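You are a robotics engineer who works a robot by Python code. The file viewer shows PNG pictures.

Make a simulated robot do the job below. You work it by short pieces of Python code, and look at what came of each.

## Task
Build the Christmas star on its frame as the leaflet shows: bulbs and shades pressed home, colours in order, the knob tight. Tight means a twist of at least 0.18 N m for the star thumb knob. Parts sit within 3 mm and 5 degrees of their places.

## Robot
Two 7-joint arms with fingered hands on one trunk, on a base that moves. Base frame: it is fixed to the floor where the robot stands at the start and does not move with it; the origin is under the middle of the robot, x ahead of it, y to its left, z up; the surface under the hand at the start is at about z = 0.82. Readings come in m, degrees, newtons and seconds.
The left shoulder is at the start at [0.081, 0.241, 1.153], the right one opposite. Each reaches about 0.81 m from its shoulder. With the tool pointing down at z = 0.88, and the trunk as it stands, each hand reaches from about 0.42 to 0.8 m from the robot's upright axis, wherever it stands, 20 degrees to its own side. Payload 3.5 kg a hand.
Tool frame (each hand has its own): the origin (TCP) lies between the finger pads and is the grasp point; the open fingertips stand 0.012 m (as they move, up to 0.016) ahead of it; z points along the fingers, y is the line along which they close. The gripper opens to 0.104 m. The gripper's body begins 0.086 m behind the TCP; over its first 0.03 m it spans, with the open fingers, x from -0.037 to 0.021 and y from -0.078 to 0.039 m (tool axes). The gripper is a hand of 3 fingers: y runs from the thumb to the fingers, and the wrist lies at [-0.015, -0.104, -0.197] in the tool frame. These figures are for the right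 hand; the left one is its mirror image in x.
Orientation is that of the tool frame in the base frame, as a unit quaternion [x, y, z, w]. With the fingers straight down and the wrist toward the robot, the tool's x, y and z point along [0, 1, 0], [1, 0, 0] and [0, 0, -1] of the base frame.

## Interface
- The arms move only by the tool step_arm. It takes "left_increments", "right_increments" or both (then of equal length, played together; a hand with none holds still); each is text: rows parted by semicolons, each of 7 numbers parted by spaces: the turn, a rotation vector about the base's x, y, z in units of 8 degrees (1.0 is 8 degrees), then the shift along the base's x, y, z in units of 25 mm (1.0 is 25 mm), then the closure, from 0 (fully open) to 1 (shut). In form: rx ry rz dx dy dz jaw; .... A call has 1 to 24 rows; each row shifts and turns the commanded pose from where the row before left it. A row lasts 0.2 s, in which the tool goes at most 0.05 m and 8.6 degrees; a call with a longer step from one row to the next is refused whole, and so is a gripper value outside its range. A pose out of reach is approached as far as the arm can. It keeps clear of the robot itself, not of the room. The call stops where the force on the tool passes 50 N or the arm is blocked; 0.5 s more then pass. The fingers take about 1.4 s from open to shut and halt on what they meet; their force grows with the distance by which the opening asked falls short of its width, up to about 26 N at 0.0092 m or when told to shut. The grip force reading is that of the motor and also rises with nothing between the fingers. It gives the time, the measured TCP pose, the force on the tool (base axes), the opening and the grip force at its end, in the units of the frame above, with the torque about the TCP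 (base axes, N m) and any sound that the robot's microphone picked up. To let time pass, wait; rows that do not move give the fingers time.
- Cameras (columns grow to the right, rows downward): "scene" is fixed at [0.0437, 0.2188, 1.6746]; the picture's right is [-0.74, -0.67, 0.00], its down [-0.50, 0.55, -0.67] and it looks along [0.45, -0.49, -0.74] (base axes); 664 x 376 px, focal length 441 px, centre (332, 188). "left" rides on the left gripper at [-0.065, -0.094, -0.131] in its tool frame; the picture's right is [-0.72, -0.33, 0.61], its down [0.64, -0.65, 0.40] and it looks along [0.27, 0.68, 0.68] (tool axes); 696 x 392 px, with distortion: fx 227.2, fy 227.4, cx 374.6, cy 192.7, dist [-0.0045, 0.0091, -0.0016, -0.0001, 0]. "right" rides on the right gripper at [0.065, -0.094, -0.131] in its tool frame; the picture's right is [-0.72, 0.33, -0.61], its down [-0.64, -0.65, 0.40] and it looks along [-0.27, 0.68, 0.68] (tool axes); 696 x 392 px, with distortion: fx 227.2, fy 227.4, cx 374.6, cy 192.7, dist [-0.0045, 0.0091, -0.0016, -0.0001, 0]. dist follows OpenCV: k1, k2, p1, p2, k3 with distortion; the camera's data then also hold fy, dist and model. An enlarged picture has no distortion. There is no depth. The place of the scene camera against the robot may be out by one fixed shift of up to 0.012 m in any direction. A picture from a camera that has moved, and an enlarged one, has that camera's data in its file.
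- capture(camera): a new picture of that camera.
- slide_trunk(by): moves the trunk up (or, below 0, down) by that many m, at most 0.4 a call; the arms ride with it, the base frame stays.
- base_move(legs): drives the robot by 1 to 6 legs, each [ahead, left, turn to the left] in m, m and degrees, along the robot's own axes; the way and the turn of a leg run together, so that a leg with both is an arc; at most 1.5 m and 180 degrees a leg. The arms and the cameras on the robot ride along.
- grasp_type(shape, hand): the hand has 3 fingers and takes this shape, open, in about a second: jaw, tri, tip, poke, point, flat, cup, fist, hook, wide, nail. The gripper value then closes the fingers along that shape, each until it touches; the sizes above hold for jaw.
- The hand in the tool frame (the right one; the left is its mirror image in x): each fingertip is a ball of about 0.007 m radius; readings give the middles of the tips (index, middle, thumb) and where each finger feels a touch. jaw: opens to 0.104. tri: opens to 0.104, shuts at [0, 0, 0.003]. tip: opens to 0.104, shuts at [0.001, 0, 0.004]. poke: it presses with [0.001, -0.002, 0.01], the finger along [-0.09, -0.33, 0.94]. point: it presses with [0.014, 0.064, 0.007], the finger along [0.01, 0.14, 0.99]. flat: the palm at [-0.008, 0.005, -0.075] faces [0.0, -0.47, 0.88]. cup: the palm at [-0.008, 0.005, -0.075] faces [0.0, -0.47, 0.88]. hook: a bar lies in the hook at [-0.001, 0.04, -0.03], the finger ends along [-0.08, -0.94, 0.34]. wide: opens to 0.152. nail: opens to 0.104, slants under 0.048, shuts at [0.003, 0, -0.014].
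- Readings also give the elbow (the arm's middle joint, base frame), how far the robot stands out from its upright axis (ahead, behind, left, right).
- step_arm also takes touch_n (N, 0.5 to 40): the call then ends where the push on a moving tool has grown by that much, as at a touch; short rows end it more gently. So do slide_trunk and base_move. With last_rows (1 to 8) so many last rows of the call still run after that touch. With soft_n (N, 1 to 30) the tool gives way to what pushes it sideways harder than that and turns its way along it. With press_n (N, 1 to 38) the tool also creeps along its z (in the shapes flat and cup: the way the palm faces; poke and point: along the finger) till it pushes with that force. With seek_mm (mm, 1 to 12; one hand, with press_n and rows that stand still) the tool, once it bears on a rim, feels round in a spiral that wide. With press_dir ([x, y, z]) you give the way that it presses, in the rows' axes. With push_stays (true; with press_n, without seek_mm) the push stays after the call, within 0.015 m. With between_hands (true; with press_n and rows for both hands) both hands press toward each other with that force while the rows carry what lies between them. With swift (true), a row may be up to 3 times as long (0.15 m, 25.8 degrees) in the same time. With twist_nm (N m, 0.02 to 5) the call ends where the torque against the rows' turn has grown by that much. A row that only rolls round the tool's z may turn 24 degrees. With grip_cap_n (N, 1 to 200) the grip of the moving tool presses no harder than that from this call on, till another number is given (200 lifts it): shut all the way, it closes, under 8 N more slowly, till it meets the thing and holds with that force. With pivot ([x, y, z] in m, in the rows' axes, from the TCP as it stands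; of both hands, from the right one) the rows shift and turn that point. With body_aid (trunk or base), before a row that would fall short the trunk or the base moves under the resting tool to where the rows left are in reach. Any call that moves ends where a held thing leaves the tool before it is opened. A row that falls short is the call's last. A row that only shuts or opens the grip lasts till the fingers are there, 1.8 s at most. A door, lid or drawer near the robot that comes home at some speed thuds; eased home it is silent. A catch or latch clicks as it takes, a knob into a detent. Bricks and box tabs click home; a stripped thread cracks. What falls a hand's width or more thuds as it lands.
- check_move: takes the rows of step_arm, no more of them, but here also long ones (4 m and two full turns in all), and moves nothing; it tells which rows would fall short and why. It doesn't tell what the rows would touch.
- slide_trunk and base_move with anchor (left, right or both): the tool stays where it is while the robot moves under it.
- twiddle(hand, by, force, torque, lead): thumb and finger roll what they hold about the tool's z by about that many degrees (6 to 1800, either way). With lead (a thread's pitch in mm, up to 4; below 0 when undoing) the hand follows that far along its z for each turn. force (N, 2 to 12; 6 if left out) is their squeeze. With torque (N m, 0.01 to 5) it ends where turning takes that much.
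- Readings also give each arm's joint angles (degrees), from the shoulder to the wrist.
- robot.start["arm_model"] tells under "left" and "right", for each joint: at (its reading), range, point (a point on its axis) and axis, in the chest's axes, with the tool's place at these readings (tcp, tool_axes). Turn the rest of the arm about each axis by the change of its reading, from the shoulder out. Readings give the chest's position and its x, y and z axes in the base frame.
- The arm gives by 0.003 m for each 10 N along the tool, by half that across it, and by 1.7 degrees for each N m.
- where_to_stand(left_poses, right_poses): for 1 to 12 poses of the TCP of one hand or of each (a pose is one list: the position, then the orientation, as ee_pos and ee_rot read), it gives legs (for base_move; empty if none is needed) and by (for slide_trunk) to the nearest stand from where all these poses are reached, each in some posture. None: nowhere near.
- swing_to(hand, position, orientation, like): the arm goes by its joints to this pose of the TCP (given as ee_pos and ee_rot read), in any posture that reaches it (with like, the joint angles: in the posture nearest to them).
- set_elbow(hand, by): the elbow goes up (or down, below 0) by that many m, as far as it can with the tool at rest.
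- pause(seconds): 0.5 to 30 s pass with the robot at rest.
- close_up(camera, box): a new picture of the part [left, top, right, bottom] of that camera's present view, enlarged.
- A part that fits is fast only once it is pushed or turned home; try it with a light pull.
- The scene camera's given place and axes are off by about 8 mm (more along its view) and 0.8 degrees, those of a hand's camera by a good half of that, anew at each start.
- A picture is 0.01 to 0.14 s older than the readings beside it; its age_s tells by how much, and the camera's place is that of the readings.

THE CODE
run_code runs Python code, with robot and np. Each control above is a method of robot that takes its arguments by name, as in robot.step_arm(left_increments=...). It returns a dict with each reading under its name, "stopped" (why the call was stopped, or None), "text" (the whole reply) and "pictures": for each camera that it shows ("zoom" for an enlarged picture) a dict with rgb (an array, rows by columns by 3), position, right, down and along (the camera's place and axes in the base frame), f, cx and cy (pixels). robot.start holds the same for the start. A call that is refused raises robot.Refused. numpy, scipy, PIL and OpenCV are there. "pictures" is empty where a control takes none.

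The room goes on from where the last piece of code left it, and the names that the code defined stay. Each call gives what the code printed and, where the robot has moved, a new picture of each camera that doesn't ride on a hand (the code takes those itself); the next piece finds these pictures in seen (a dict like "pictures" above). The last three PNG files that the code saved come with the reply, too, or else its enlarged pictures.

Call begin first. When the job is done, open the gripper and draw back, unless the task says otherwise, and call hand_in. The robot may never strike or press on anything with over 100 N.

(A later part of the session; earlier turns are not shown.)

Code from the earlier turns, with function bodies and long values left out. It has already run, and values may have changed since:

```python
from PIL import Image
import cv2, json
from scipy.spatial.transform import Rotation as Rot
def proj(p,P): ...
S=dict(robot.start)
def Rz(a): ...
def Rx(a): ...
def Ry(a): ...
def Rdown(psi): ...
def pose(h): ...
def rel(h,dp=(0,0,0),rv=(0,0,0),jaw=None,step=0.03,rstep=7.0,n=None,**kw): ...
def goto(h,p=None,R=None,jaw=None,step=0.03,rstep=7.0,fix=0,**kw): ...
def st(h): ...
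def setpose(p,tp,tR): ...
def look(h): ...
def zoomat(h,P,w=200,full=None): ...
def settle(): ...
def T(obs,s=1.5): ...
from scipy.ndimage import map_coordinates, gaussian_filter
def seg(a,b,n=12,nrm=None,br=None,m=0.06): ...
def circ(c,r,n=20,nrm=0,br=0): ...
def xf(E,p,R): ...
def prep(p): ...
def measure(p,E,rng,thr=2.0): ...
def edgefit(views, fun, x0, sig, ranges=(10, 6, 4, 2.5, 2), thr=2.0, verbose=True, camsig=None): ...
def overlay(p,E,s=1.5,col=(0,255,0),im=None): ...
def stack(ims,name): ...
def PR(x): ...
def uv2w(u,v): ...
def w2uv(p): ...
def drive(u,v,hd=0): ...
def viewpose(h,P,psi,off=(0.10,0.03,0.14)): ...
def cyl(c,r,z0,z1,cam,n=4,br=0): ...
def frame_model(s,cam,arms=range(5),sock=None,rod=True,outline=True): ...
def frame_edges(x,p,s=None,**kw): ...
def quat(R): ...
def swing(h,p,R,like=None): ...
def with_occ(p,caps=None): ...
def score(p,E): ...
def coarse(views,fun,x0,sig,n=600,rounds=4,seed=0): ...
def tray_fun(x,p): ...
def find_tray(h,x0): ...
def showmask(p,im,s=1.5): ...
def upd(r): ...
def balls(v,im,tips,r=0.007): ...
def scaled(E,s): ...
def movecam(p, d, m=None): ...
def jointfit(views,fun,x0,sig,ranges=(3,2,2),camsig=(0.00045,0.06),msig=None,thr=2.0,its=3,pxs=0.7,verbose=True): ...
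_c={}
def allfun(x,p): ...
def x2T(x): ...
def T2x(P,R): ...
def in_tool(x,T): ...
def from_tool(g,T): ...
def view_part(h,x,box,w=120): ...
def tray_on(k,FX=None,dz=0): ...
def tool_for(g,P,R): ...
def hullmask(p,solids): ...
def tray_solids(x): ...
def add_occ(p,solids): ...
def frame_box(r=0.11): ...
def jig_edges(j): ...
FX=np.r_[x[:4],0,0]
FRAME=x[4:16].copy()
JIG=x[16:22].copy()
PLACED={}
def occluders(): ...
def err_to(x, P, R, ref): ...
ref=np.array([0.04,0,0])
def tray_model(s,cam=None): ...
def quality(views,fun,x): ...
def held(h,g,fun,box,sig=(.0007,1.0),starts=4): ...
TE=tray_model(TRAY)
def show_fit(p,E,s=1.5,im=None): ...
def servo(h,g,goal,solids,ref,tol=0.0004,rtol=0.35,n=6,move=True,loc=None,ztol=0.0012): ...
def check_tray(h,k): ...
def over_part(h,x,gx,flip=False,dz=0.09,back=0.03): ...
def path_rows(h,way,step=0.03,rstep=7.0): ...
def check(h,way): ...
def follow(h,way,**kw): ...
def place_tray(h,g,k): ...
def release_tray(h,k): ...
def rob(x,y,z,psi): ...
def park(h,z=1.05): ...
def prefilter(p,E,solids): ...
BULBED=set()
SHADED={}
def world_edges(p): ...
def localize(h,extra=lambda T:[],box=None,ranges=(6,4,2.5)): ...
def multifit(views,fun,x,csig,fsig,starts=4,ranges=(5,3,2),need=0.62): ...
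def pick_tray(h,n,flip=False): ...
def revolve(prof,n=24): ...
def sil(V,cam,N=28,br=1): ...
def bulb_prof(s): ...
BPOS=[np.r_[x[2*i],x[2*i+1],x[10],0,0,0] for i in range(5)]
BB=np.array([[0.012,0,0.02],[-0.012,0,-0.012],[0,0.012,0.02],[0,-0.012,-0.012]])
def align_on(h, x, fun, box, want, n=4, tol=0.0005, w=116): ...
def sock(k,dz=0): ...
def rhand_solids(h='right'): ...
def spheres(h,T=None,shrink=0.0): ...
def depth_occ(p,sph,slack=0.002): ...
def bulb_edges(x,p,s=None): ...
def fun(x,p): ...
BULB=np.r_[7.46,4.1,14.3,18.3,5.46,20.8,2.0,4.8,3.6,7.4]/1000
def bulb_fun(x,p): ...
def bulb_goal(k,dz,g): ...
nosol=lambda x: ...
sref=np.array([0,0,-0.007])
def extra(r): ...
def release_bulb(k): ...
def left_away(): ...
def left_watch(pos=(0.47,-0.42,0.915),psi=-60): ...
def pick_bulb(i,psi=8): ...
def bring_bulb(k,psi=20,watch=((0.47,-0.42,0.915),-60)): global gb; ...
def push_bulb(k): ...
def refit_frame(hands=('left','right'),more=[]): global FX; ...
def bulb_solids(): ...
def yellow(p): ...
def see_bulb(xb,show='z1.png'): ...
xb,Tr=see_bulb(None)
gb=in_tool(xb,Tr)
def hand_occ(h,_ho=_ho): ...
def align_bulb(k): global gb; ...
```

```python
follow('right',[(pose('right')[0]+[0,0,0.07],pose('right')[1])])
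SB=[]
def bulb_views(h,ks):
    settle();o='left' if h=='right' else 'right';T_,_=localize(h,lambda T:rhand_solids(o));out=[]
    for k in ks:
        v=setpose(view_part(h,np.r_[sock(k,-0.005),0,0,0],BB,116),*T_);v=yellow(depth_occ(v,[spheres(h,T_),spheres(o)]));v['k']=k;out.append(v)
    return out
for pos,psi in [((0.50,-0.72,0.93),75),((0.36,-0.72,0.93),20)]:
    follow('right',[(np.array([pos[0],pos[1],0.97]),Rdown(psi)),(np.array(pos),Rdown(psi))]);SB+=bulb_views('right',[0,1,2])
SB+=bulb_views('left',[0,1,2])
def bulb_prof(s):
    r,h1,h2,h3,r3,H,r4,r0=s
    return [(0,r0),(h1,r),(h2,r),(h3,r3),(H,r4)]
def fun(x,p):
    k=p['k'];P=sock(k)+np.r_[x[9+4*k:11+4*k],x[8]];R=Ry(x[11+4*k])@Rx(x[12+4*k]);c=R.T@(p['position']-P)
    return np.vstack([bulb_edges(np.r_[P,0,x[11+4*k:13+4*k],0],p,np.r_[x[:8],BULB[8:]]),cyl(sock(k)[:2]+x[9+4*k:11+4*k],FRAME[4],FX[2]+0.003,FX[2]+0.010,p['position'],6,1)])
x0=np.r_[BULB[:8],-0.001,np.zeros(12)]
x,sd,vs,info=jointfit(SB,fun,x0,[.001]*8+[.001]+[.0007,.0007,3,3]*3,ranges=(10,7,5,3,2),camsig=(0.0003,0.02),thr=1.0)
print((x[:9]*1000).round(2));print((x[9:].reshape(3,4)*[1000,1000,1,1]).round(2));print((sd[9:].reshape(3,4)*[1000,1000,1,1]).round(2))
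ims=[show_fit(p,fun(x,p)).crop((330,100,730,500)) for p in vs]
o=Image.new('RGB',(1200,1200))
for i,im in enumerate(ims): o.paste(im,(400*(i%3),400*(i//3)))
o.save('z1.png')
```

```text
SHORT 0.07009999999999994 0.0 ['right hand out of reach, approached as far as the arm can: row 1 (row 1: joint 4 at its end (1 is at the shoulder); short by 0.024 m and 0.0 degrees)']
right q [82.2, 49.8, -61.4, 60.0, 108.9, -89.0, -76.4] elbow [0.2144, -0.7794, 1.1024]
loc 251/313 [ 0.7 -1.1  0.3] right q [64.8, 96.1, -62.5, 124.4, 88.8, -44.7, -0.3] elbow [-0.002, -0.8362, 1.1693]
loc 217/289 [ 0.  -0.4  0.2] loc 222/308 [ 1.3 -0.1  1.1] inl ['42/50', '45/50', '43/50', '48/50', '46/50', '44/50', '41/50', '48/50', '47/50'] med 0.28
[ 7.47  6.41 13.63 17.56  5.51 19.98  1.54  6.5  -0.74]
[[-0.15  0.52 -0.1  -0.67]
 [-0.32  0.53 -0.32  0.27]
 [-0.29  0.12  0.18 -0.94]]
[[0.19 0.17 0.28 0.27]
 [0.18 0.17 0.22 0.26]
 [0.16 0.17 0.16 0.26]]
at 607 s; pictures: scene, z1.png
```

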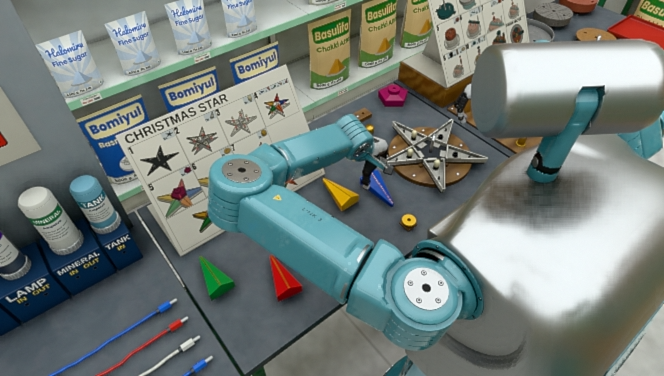

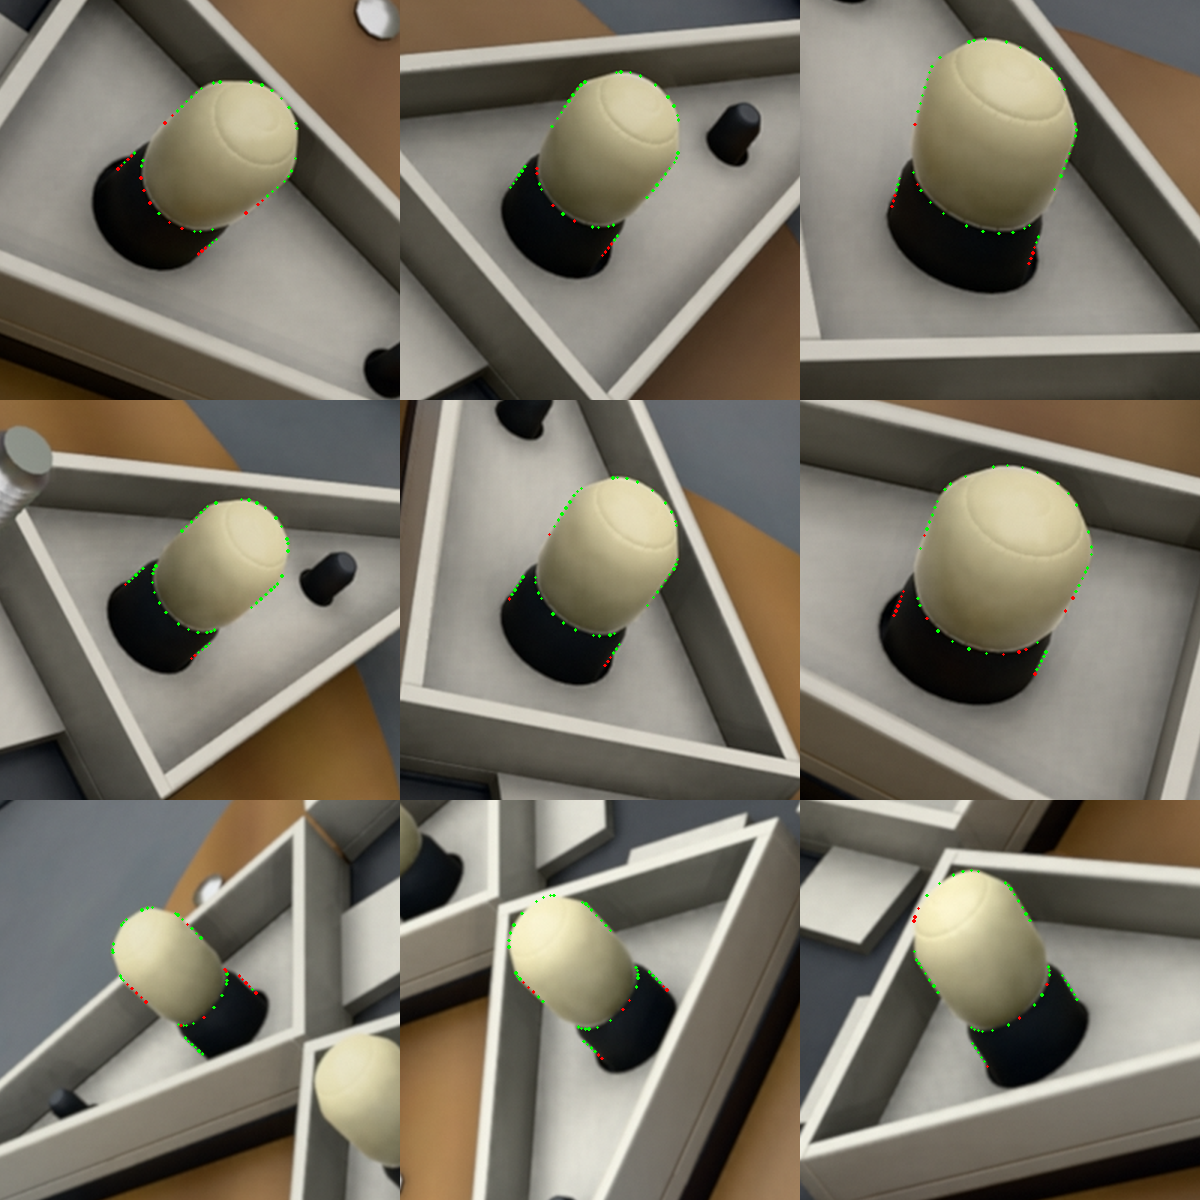

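```python
BULB=np.r_[x[:8],0.0036,0.0077]
for b in BPOS:b[2]=0.8341
GB0=(np.array([0.0,0.001,0.0128]),None)
class Halt(Exception): pass
def follow(h,way,**kw):
    for p,R in way:
        r=goto(h,p,R,**kw)
        if r['stopped']: raise Halt('stopped '+r['stopped'])
        rl=[l for l in r['text'].split('\n') if 'out of reach' in l]
        e=np.linalg.norm(pose(h)[0]-p);er=np.degrees(Rot.from_matrix(R@pose(h)[1].T).magnitude())
        if e>0.004 and not rl:
            settle();r=goto(h,p,R,**kw);e=np.linalg.norm(pose(h)[0]-p)
        if e>0.009 or er>2.5: raise Halt('SHORT %.4f %.1f %s'%(e,er,rl))
    print(h,'q',S[h+'_joint angles'],'elbow',S[h+'_elbow']);return True
def bring_bulb(k,psi=20,watch=((0.47,-0.42,0.915),-60)):
    global gb
    pp,RR=pose('right')
    follow('right',[([pp[0],pp[1],max(pp[2],0.955)],RR),(sock(k,0.10),Rdown(psi)),(sock(k,0.04),Rdown(psi))])
    left_watch(*watch);gb=(GB0[0],Rdown(psi).T);settle()
    refit_frame()
    xb,Tr=see_bulb(None,'z2.png');gb=in_tool(xb,Tr);print('in tool',(gb[0]*1000).round(2))
    return align_bulb(k)
def release_bulb(k):
    rel('right',jaw=0.76);rel('right',n=2);rel('right',(0,0,0.03),step=0.006);BULBED.add(k);settle()
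    Tl,_=localize('left',lambda T:rhand_solids());Tr,_=localize('right');sp=[spheres('right',Tr,0.001)]
    xb=np.r_[sock(k,-0.0007),0,0,0,0]
    vl=yellow(depth_occ(setpose(view_part('left',xb,BB*1.5),*Tl),sp));vr=yellow(depth_occ(setpose(view_part('right',xb,BB),*Tr),sp))
    x,sd,vs,info=jointfit([vl,vr],bulb_fun,xb,[.001,.001,.001,0,4,4,0],ranges=(12,8,5,3,2),camsig=(0.00015,0.02),thr=1.0)
    stack([show_fit(p,bulb_fun(x,p)) for p in vs],'z2.png');print('bulb',k,'off',((x[:3]-sock(k))*1000).round(2),'tilt',x[4:6].round(1))
left_away()
follow('right',[(np.array([0.40,-0.73,0.96]),Rdown(20)),(np.array([0.52,-0.68,0.96]),Rdown(10))])
if pick_bulb(1):
    pp,RR=pose('right');follow('right',[([pp[0],pp[1],0.95],RR),(np.array([0.55,-0.64,0.96]),Rdown(5))])
    drive(-0.02,-0.30)
    if bring_bulb(3,psi=-10,watch=((0.40,-0.44,0.915),-75)):
        if push_bulb(3): release_bulb(3)
```

```text
left q [123.6, 57.6, -103.9, 141.6, 72.6, -60.5, 56.3] elbow [0.3384, 0.1489, 1.2184]
right q [79.7, 61.4, -62.7, 100.9, 71.2, -65.7, 18.2] elbow [0.1635, -0.8122, 1.1094]
right q [89.3, 16.3, -68.6, 54.2, 59.6, -63.4, 18.9] elbow [0.3268, -0.6432, 1.1075]
 bulb in tool [ 1.28  1.44 23.6 ] 26
 bulb in tool [ 0.52  0.94 24.12] 25
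 bulb in tool [ 0.46  1.01 24.1 ] 25
 bulb in tool [-0.74  0.43 23.74] 21
right t 628.7 p [ 0.6883 -0.5188  0.8483] yaw 8.35 tilt 0.26 F [-0.6, 0.3, -0.6] M [-0.01, 0.01, -0.02] gap 0.0065 grip 5.8
[[0.004, 0.0057, 0.0034], [-0.0063, 0.0089, 0.0035], [-0.0014, -0.0051, 0.0021]]
right t 633.5 p [ 0.6884 -0.517   0.885 ] yaw 8.35 tilt 0.26 F [-0.2, -0.1, 0.1] M [0.01, 0.04, 0.01] gap 0.0065 grip 5.9
[[0.0041, 0.0052, 0.0039], [-0.0073, 0.0091, 0.0043], [-0.0009, -0.0037, 0.0031]]
right q [80.9, 52.5, -63.2, 98.5, 63.0, -69.8, 28.9] elbow [0.203, -0.7875, 1.0993]
base [-0.0653, -0.2912, -9.7] [-0.015 -0.298] None
right q [65.4, 71.2, -64.1, 126.8, 46.6, -69.8, 59.0] elbow [0.0301, -0.8298, 1.0953]
left q [112.0, 23.5, -102.0, 106.8, 85.6, -45.2, 22.1] elbow [0.3451, -0.0197, 1.2068]
left q [104.9, 15.7, -103.9, 96.4, 80.0, -41.5, 22.0] elbow [0.353, -0.0637, 1.1744]
inl ['312/337', '0/0'] med 0.36
frame moved [-0.54 -0.03] 0.28
 tray 4 [-0.05 -0.42  0.07] off [0.61 0.49 0.2 ] -0.09
 tray 3 [-0.46 -0.44  0.28] off [-0.5  -0.14  0.2 ] 0.5
 tray 0 [-0.39 -0.23  0.12] off [-0.57 -0.09  0.2 ] 0.03
 tray 1 [-0.86  0.15  0.27] off [0.32 0.45 0.2 ] 0.23
 tray 2 [-0.21  1.34  1.9 ] off [-0.52  0.66  0.2 ] 1.56
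loc 236/264 [ 0.5 -0.2  0.1] loc 212/241 [-0.7  0.4  0.1] bulb [ 0.3576 -0.6671  0.8808 -0.0943  1.9863  4.337 ] [27, 25, 20, 15] [(20, 33), (14, 17)]
in tool [-2.44  2.55 14.09]
loc 212/241 [-0.7  0.4  0.1]  err mm [ -1.07   2.08 -16.03] deg [-4.33 -1.98  0.11]
loc 189/222 [-0.2 -0.4  1.9]  err mm [-3.22 -0.07 -0.72] deg [-0.   -0.03  0.21]
loc 185/225 [-0.  -0.4  0.3]  err mm [-0.16 -0.16  0.16] deg [-0.   -0.06  0.22]
loc 209/240 [ 0.5 -0.2  0.1] loc 187/223 [ 0.  -0.4  0.4] bulb [ 0.3569 -0.6647  0.8642 -0.28   -0.0264  0.9256] [21, 20, 20, 19] [(17, 32), (10, 19)]
stem err [-0.59  0.12  0.63]
STOP stopped in row 17 (right hand): the force on the tool changed by as much as was asked; the commanded pose now lies on the row's line, as far along as the tool got
right t 654.1 p [ 0.3544 -0.661   0.8665] yaw -10.08 tilt 4.50 F [-1.1, -0.6, 1.2] M [0.02, 0.03, 0.0] gap 0.0068 grip 5.8
['heard: snap', "stopped in row 17 (right hand): the force on the tool changed by as much as was asked; the commanded pose now lies on the row's line, as far along as the tool got"]
loc 196/243 [-0.1 -0.5  0.4] loc 182/233 [ 0.1 -0.9  1.5] inl ['34/38', '27/27'] med 0.25
bulb 3 off [-0.19  0.2  -0.45] tilt [ 0.1 -0.1]
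at 658 s; pictures: scene, z1.png, z2.png
```

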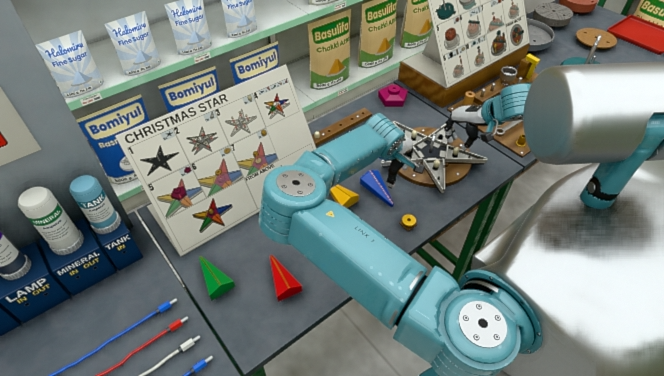

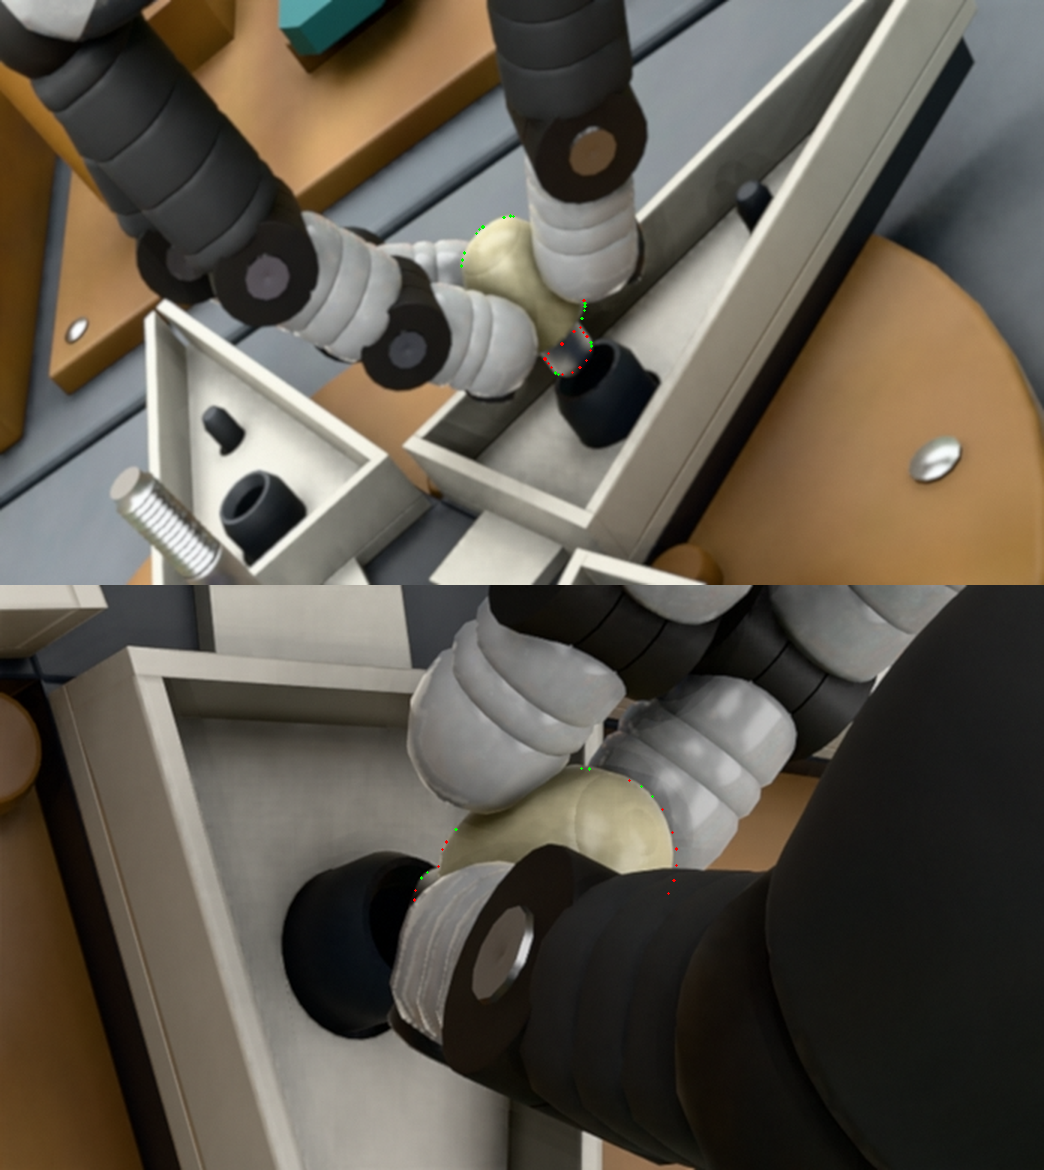

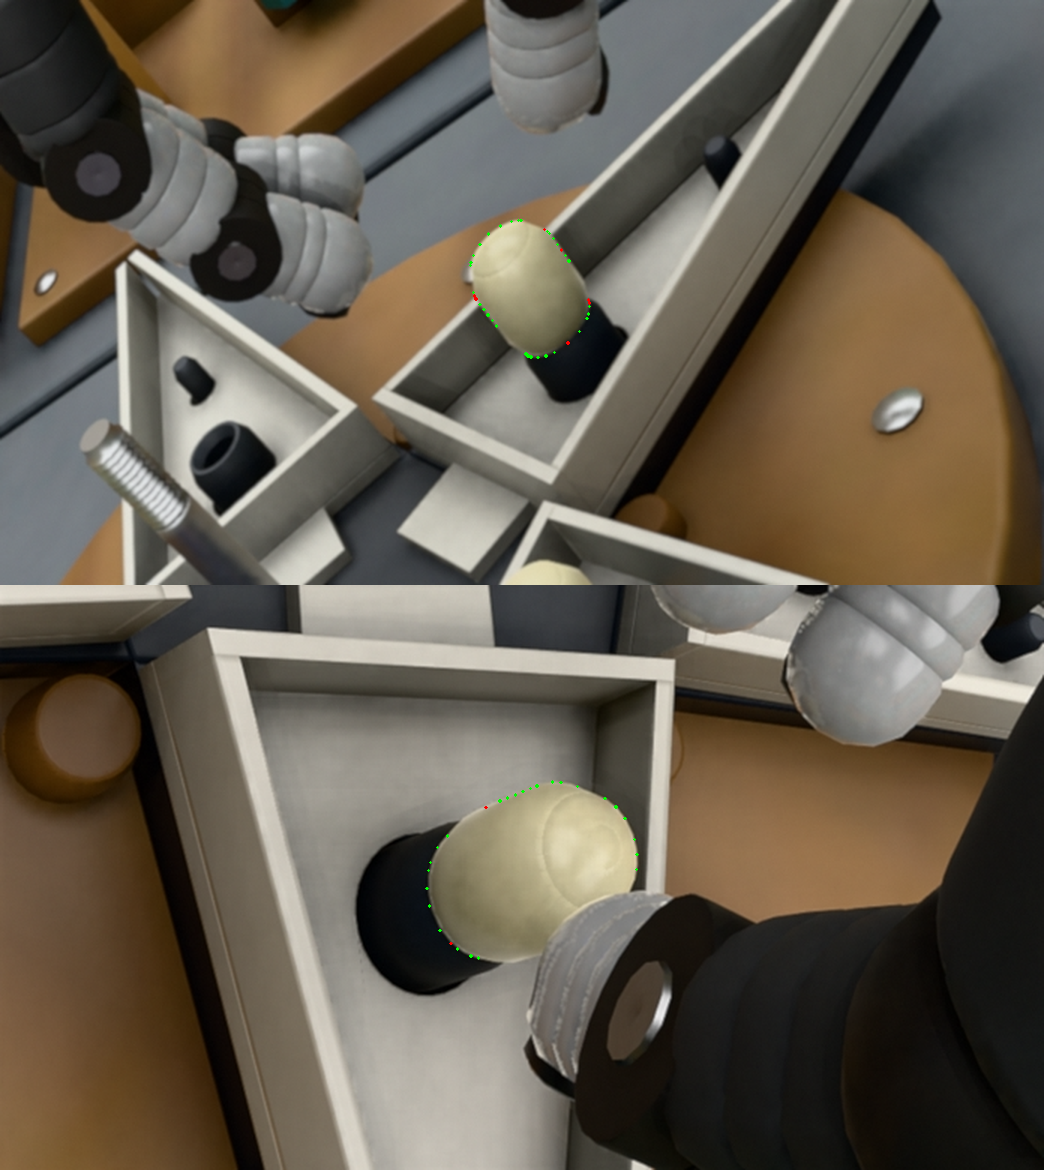

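```python
pp,RR=pose('right');follow('right',[([pp[0],pp[1],0.96],RR),(np.array([0.48,-0.68,0.97]),Rdown(10))])
pp,RR=pose('left');follow('left',[([pp[0]-0.02,pp[1]+0.03,0.97],RR),(np.array([0.38,-0.2,1.0]),Rdown(-45))])
drive(0.05,-0.25)
follow('right',[(np.array([0.60,-0.58,0.96]),Rdown(10))])
if pick_bulb(0,psi=10):
    pp,RR=pose('right');follow('right',[([pp[0],pp[1],0.95],RR),(np.array([0.55,-0.64,0.96]),Rdown(5))])
    drive(0.0,-0.32)
    if bring_bulb(4,psi=10,watch=((0.40,-0.45,0.915),-70)):
        if push_bulb(4): release_bulb(4)
```

```text
right q [81.5, 53.5, -61.0, 91.4, 70.0, -68.0, 14.6] elbow [0.1231, -0.7999, 1.1031]
left q [122.0, 61.6, -104.0, 135.1, 76.3, -57.9, 44.3] elbow [0.2492, 0.1563, 1.207]
base [0.0054, -0.2521, -9.5] [ 0.048 -0.248] None
right q [84.3, 40.7, -64.0, 83.5, 64.1, -68.8, 19.5] elbow [0.2486, -0.7201, 1.0976]
right q [89.7, 12.1, -65.7, 47.7, 59.3, -63.4, 13.7] elbow [0.3273, -0.5902, 1.111]
 bulb in tool [-1.02  0.78 24.64] 20
 bulb in tool [ 0.45 -0.48 23.62] 24
 bulb in tool [ 0.08 -0.05 25.3 ] 20
right t 679.4 p [ 0.6962 -0.4765  0.8455] yaw 10.23 tilt 0.49 F [-0.7, -0.5, 1.4] M [0.03, 0.01, -0.04] gap 0.0056 grip 6.2
[[0.0055, 0.0051, 0.0036], [-0.0064, 0.007, 0.0041], [0.0, -0.0082, 0.0046]]
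right t 684.3 p [ 0.694  -0.4769  0.883 ] yaw 10.14 tilt 0.49 F [0.1, 0.1, 0.7] M [0.0, -0.02, -0.01] gap 0.006 grip 5.8
[[0.0042, 0.0058, 0.0041], [-0.0062, 0.0068, 0.0032], [-0.0009, -0.0076, 0.0029]]
right q [80.3, 54.0, -61.3, 94.3, 66.0, -69.1, 22.3] elbow [0.195, -0.7612, 1.0982]
base [-0.0569, -0.3201, -9.6] [-0.002 -0.325] None
right q [67.9, 64.9, -61.5, 108.1, 63.7, -59.0, 23.6] elbow [0.0689, -0.8477, 1.082]
left q [113.6, 27.1, -102.0, 114.0, 79.1, -47.5, 33.9] elbow [0.3506, -0.0297, 1.213]
left q [105.4, 18.9, -104.4, 102.7, 72.8, -43.2, 32.6] elbow [0.3629, -0.0732, 1.1748]
inl ['275/313', '0/0'] med 0.32
frame moved [-0.26  0.23] -0.09
 tray 4 [-0.57  0.06 -0.23] off [0.27 0.33 0.2 ] -0.23
 tray 3 [-0.15  0.72 -0.68] off [-0.54  0.67  0.2 ] -0.09
 tray 0 [-0.39  0.   -0.16] off [-0.7 -0.3  0.2] -0.04
 tray 1 [-0.13  0.13 -0.14] off [0.43 0.36 0.2 ] 0.18
 tray 2 [ 0.09  0.33 -0.39] off [-0.07  0.88  0.2 ] 1.26
loc 207/258 [ 0.5 -0.   0.3] loc 253/274 [ 0.2 -1.1 -0.1] bulb [ 0.4246 -0.7038  0.8825 -0.1618  2.3194  0.503 ] [25, 25, 24, 18] [(19, 31), (12, 18)]
in tool [-1.67  0.5  12.16]
loc 254/274 [ 0.2 -1.1 -0.1]  err mm [  0.43   3.42 -17.63] deg [-0.51 -2.32 -0.02]
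loc 235/258 [-0.2 -0.5  0. ]  err mm [-0.92 -0.62 -2.27] deg [-0.19  0.13 -0.49]
loc 228/255 [ 0.  -1.3  0.2]  err mm [-0.13  1.51  0.69] deg [-0.18  0.15 -0.49]
loc 232/255 [ 0.5 -1.2  0.3]  err mm [ 1.22  0.14 -0.36] deg [-0.17  0.16 -0.48]
loc 232/256 [-0.8 -1.1  0.5]  err mm [-0.27  0.01  0.58] deg [-0.21  0.16 -0.51]
loc 193/236 [ 0.6 -0.   0.3] loc 231/255 [-0.8 -1.1  0.5] bulb [ 0.4251 -0.7003  0.864   0.3113 -1.452   0.552 ] [22, 22, 22, 22] [(18, 29), (12, 19)]
stem err [-0.52 -0.12  0.81]
STOP stopped in row 16 (right hand): the force on the tool changed by as much as was asked; the commanded pose now lies on the row's line, as far along as the tool got
right t 707.1 p [ 0.4241 -0.6978  0.8634] yaw 10.31 tilt 2.06 F [-0.4, -0.3, 1.8] M [0.0, -0.01, 0.03] gap 0.0057 grip 5.9
['heard: snap', "stopped in row 16 (right hand): the force on the tool changed by as much as was asked; the commanded pose now lies on the row's line, as far along as the tool got"]
STOP stopped in row 2 (right hand): the held thing left the tool; the commanded pose is now the measured one
loc 180/242 [0.5 0.1 0.5] loc 217/256 [ 0.  -0.1  0.4] inl ['32/38', '28/28'] med 0.23
bulb 4 off [-0.43  0.31 -0.39] tilt [ 0.5 -0.4]
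at 712 s; pictures: scene, z1.png, z2.png
```

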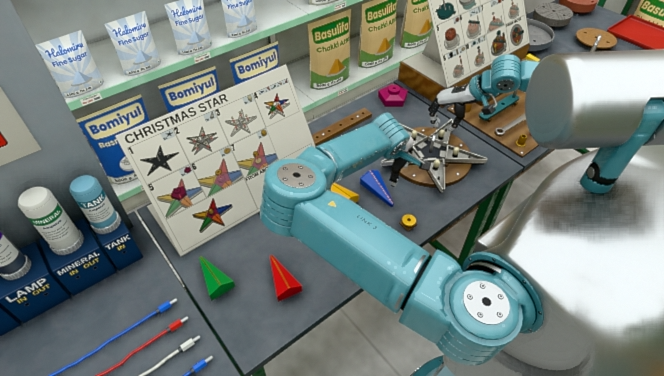

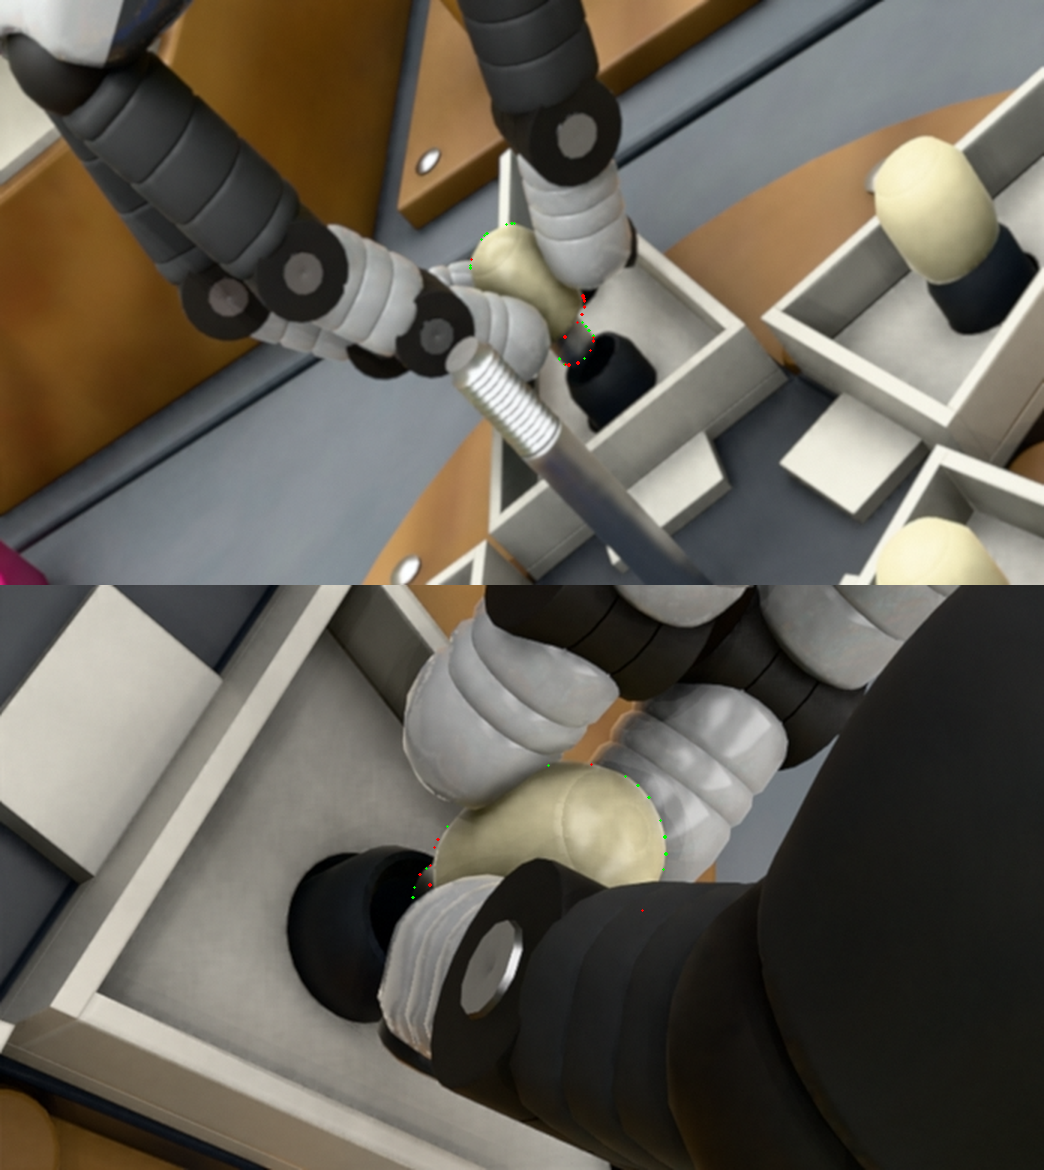

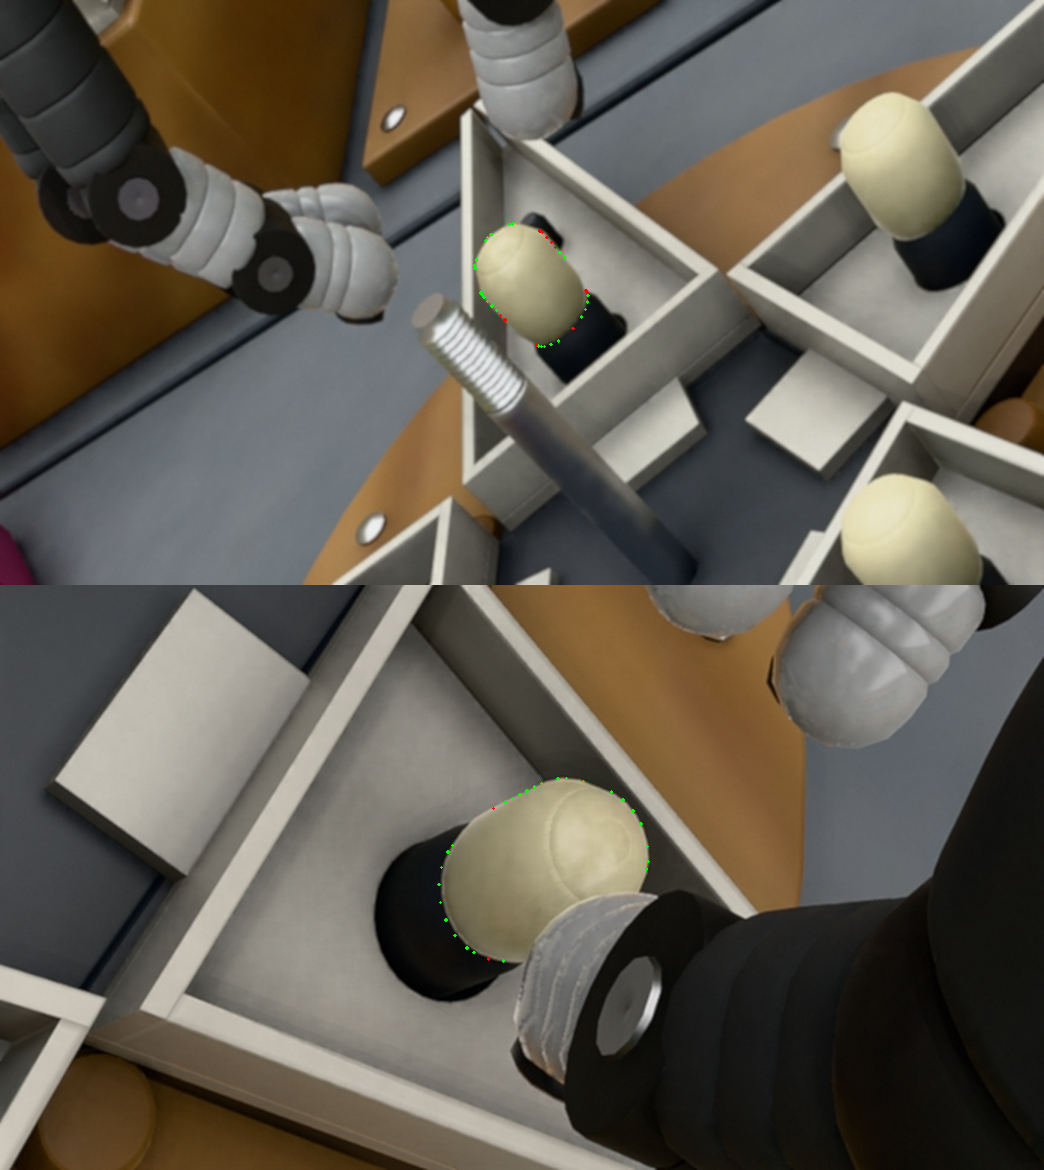

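```python
def hullmask(p,solids):
    H,W=p['rgb'].shape[:2];m=np.zeros((H,W),np.uint8)
    for V in solids:
        if ((V-p['position'])@p['along']).min()<0.015: continue
        cv2.fillConvexPoly(m,cv2.convexHull(np.clip(proj(p,V),-9000,9000).astype(np.int32)),1)
    return cv2.dilate(m,np.ones((7,7),np.uint8))
pp,RR=pose('right');follow('right',[([pp[0],pp[1],0.96],RR)])
pp,RR=pose('left');follow('left',[([pp[0]-0.02,pp[1]+0.03,0.97],RR),(np.array([0.42,-0.16,0.96]),Rdown(-55))]);settle()
ybox=np.array([[0.46,-0.31,0.825],[0.45,-0.38,0.825],[0.58,-0.36,0.83],[0.46,-0.345,0.86]])
bbox=np.array([[0.50,-0.41,0.825],[0.48,-0.47,0.825],[0.38,-0.41,0.83],[0.49,-0.44,0.86]])
SY=[zoomat('left',ybox,w=116)];SBl=[zoomat('left',bbox,w=116)]
follow('right',[(np.array([0.47,-0.60,0.96]),Rdown(40)),(np.array([0.53,-0.53,0.93]),Rdown(60))]);settle()
SY.append(zoomat('right',ybox,w=116));SBl.append(zoomat('right',bbox,w=116))
stack([Image.fromarray(p['rgb']).resize((1044,585),Image.LANCZOS) for p in SY],'z1.png')
stack([Image.fromarray(p['rgb']).resize((1044,585),Image.LANCZOS) for p in SBl],'z2.png')
```

```text
right q [74.0, 66.0, -57.9, 111.9, 67.7, -65.5, 24.1] elbow [0.0697, -0.8554, 1.1042]
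left q [112.0, 74.1, -103.7, 125.8, 87.4, -49.8, 7.7] elbow [0.2145, 0.1672, 1.1708]
right q [81.4, 26.0, -61.3, 67.1, 88.2, -71.1, -36.8] elbow [0.2309, -0.7213, 1.0787]
at 720 s; pictures: scene, z1.png, z2.png
```

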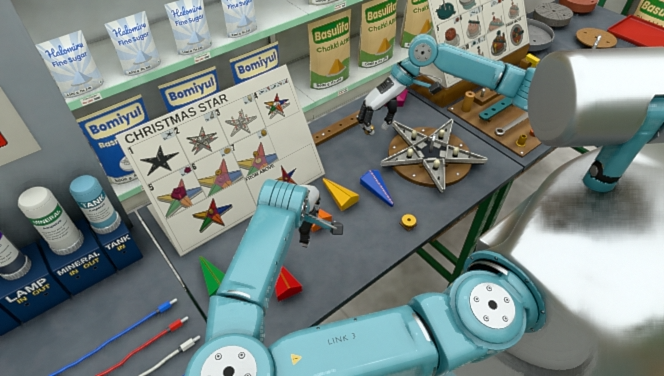

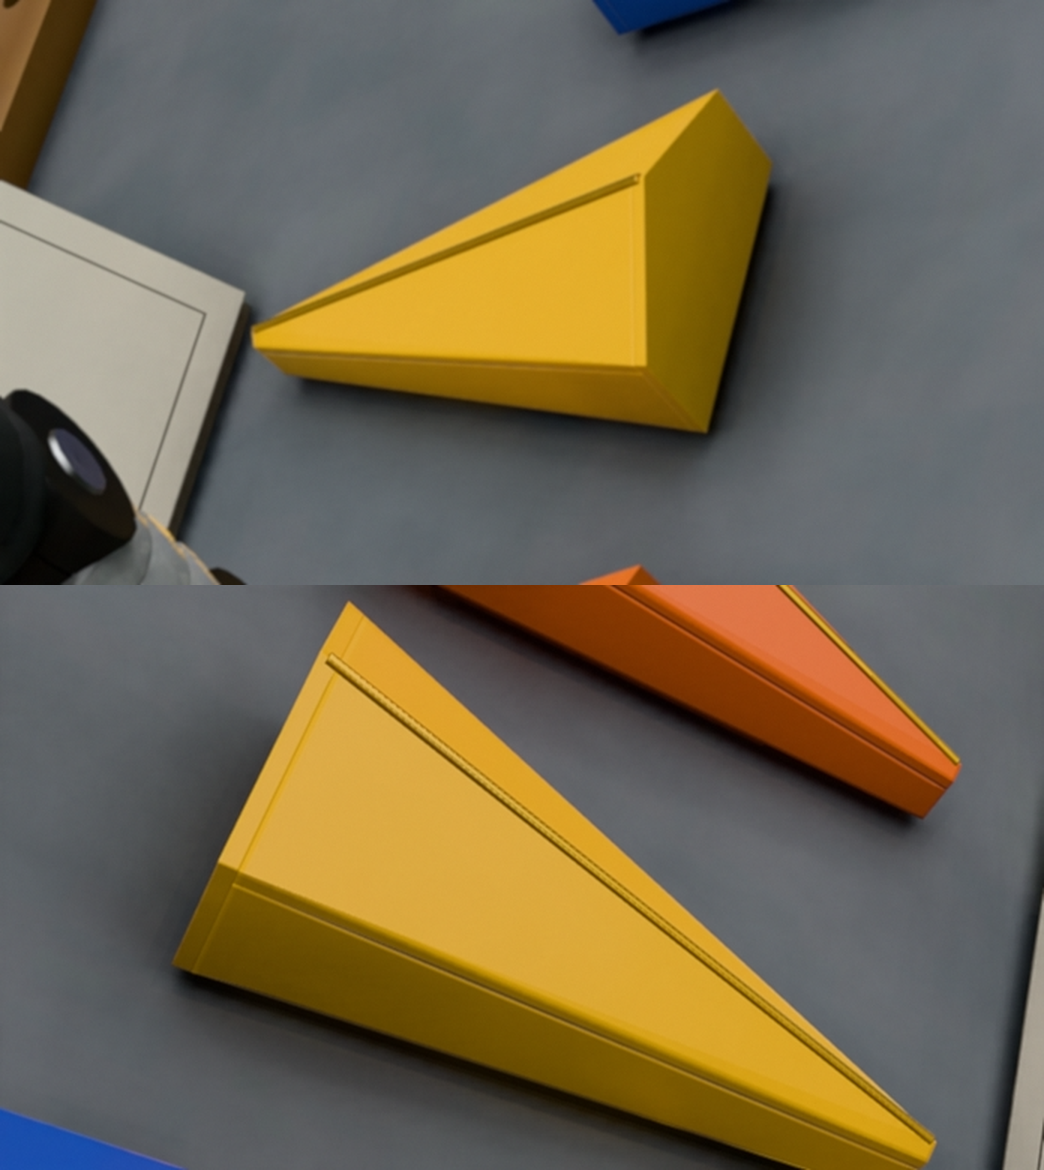

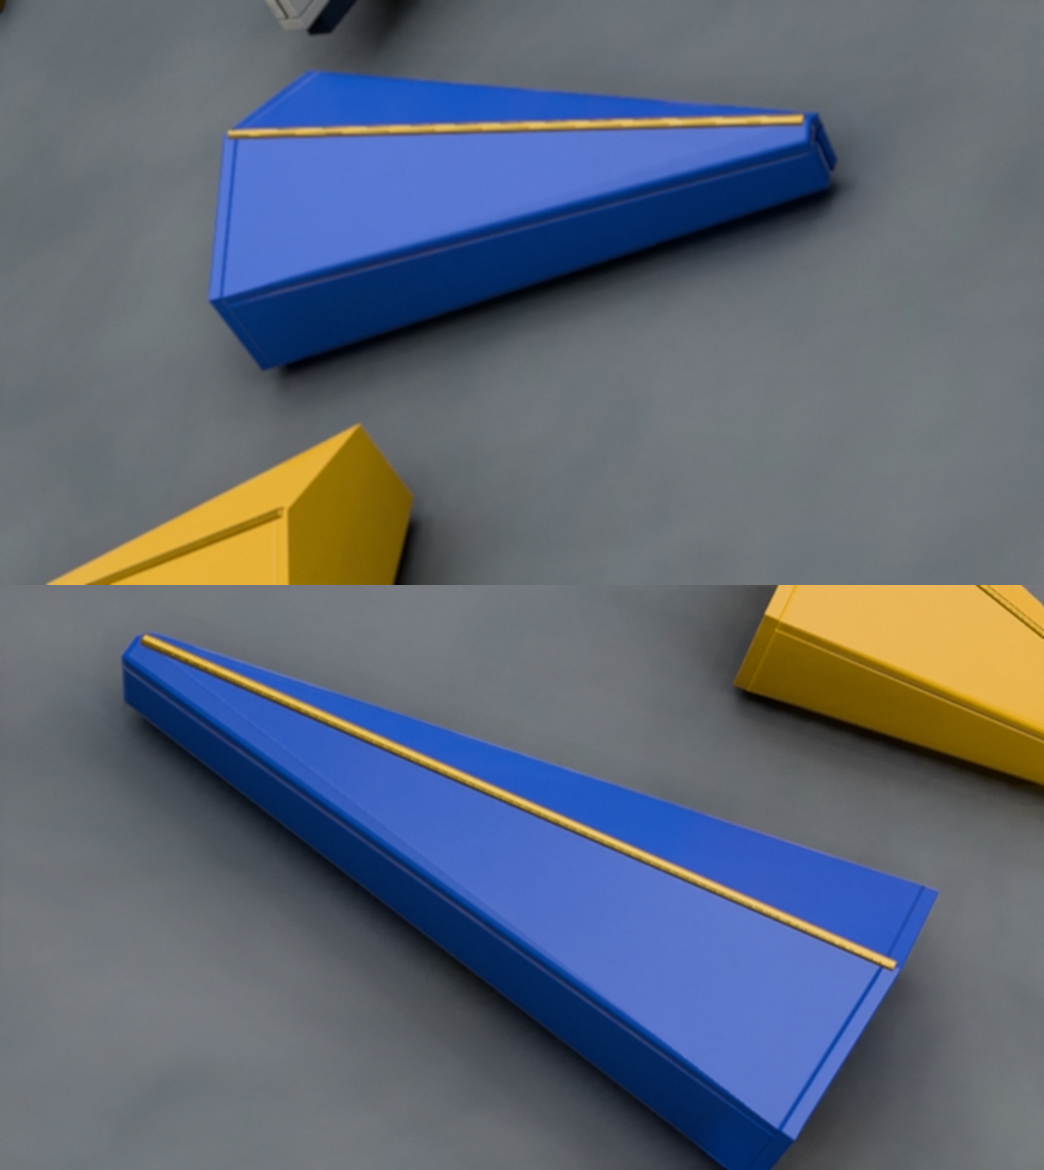

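```python
a,b=SY;d=585
pts={'Ltop':[(a,647,366),(b,349,601-d)],'Rtop':[(a,718,89),(b,219,862-d)],'Rbot':[(a,772,162),(b,174,964-d)],'ridge':[(a,638,179),(b,329,658-d)],'ridgetip':[(a,256,331),(b,933,1141-d)]}
Y={}
for k,ob in pts.items():
    X,e=T(ob);Y[k]=X;print(k,(X*1000).round(1),round(e*1000,2))
a,b=SBl
pts={'Ltop':[(a,308,70),(b,794,1139-d)],'Rtop':[(a,209,299),(b,939,891-d)],'ridge':[(a,228,134),(b,896,965-d)],'ridgetip':[(a,803,119),(b,143,638-d)]}
Bq={}
for k,ob in pts.items():
    X,e=T(ob);Bq[k]=X;print(k,(X*1000).round(1),round(e*1000,2))
def shade_model(s):
    L,wb,wt,h1,h2,h3,h4,gz=s;E=[];al=np.arctan2(wb-wt,L)
    for g in(1,-1):
        n=np.array([np.sin(al),g*np.cos(al),0])
        E.append(seg([0,g*wb,0],[L,g*wt,0],24,n))
        E.append(seg([0,g*wb,h1],[L,g*wt,h3],22,-n+[0,0,0.1]))
        E.append(seg([0,g*wb,0],[0,g*wb,h1],7,[-0.45*np.sin(al)-1,g*0.9,0],m=0.12))
        E.append(seg([0,g*wb,h1],[0,0,h2],9,None,m=0.12))
        E.append(seg([L,g*wt,0],[L,g*wt,h3],3,[0.4,g,0],m=0.2))
    E.append(seg([0,wb,0],[0,-wb,0],16,[-1,0,0]))
    return np.vstack(E)
def ridge_edges(s,c):
    L,wb,wt,h1,h2,h3,h4,gz=s;a=np.array([0.002,0,h2+gz-0.0004]);b=np.array([L-0.002,0,h4+gz]);t=(b-a)/np.linalg.norm(b-a)
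    e=np.cross(t,c-a);e/=np.linalg.norm(e)
    return np.vstack([seg(a+g*0.0008*e,b+g*0.0008*e,12) for g in(1,-1)])
def shade_edges(x,p,s=None):
    s=SHADE if s is None else s;k=s.tobytes();P,R=PR(x)
    if k not in _c:_c[k]=shade_model(s)
    return xf(np.vstack([_c[k],ridge_edges(s,R.T@(p['position']-P))]),P,R)
def guess(Q):
    o=(Q['Ltop']+Q['Rtop'])/2;ax=Q['ridgetip']-o;return np.r_[o[:2],0.826,np.degrees(np.arctan2(ax[1],ax[0])),0,0]
xy,xbl=guess(Y),guess(Bq);print(xy,xbl)
```

```text
Ltop [ 469.2 -320.5  845.8] 0.22
Rtop [ 459.7 -376.8  845.9] 0.24
Rbot [ 459.8 -376.8  824.3] 0.17
ridge [ 465.6 -348.8  859.5] 0.35
ridgetip [ 571.  -366.9  836.7] 0.21
Ltop [ 478.  -478.3  846.4] 0.29
Rtop [ 496.  -424.6  846.2] 0.29
ridge [ 486.2 -451.   860. ] 0.31
ridgetip [ 384.9 -417.3  837.2] 0.38
[ 0.46440581 -0.34864881  0.826      -9.69447701  0.          0.        ] [  0.4869746   -0.45144707   0.826      161.53401483   0.
   0.        ]
at 720 s; pictures: none, as the robot has not moved
```

```python
SHADE=np.array([109,28.6,3,21.6,34.6,10,11.5,0.8])/1000
xy[2]=xbl[2]=0.8244
for p in SY:p['who']=0
for p in SBl:p['who']=1
fun=lambda x,p:shade_edges(np.r_[x[9+3*p['who']:11+3*p['who']],x[8],x[11+3*p['who']],0,0],p,x[:8])
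x0=np.r_[SHADE,0.8244,xy[[0,1,3]],xbl[[0,1,3]]]
x,sd,vs,info=jointfit(SY+SBl,fun,x0,[.001]*8+[.001]+[.001,.001,1]*2,ranges=(7,5,3,2,2))
print((x[:8]*1000).round(2),x[8:].round(4))
stack([show_fit(p,fun(x,p)) for p in vs[:2]],'z1.png');stack([show_fit(p,fun(x,p)) for p in vs[2:]],'z2.png')
```

```text
inl ['110/114', '91/92', '88/91', '94/94'] med 0.17
[108.77  28.43   2.88  22.25  35.9   11.34  13.25   0.19] [  0.8238   0.4642  -0.3485  -9.7837   0.487   -0.4513 161.5002]
at 720 s; pictures: z1.png, z2.png
```

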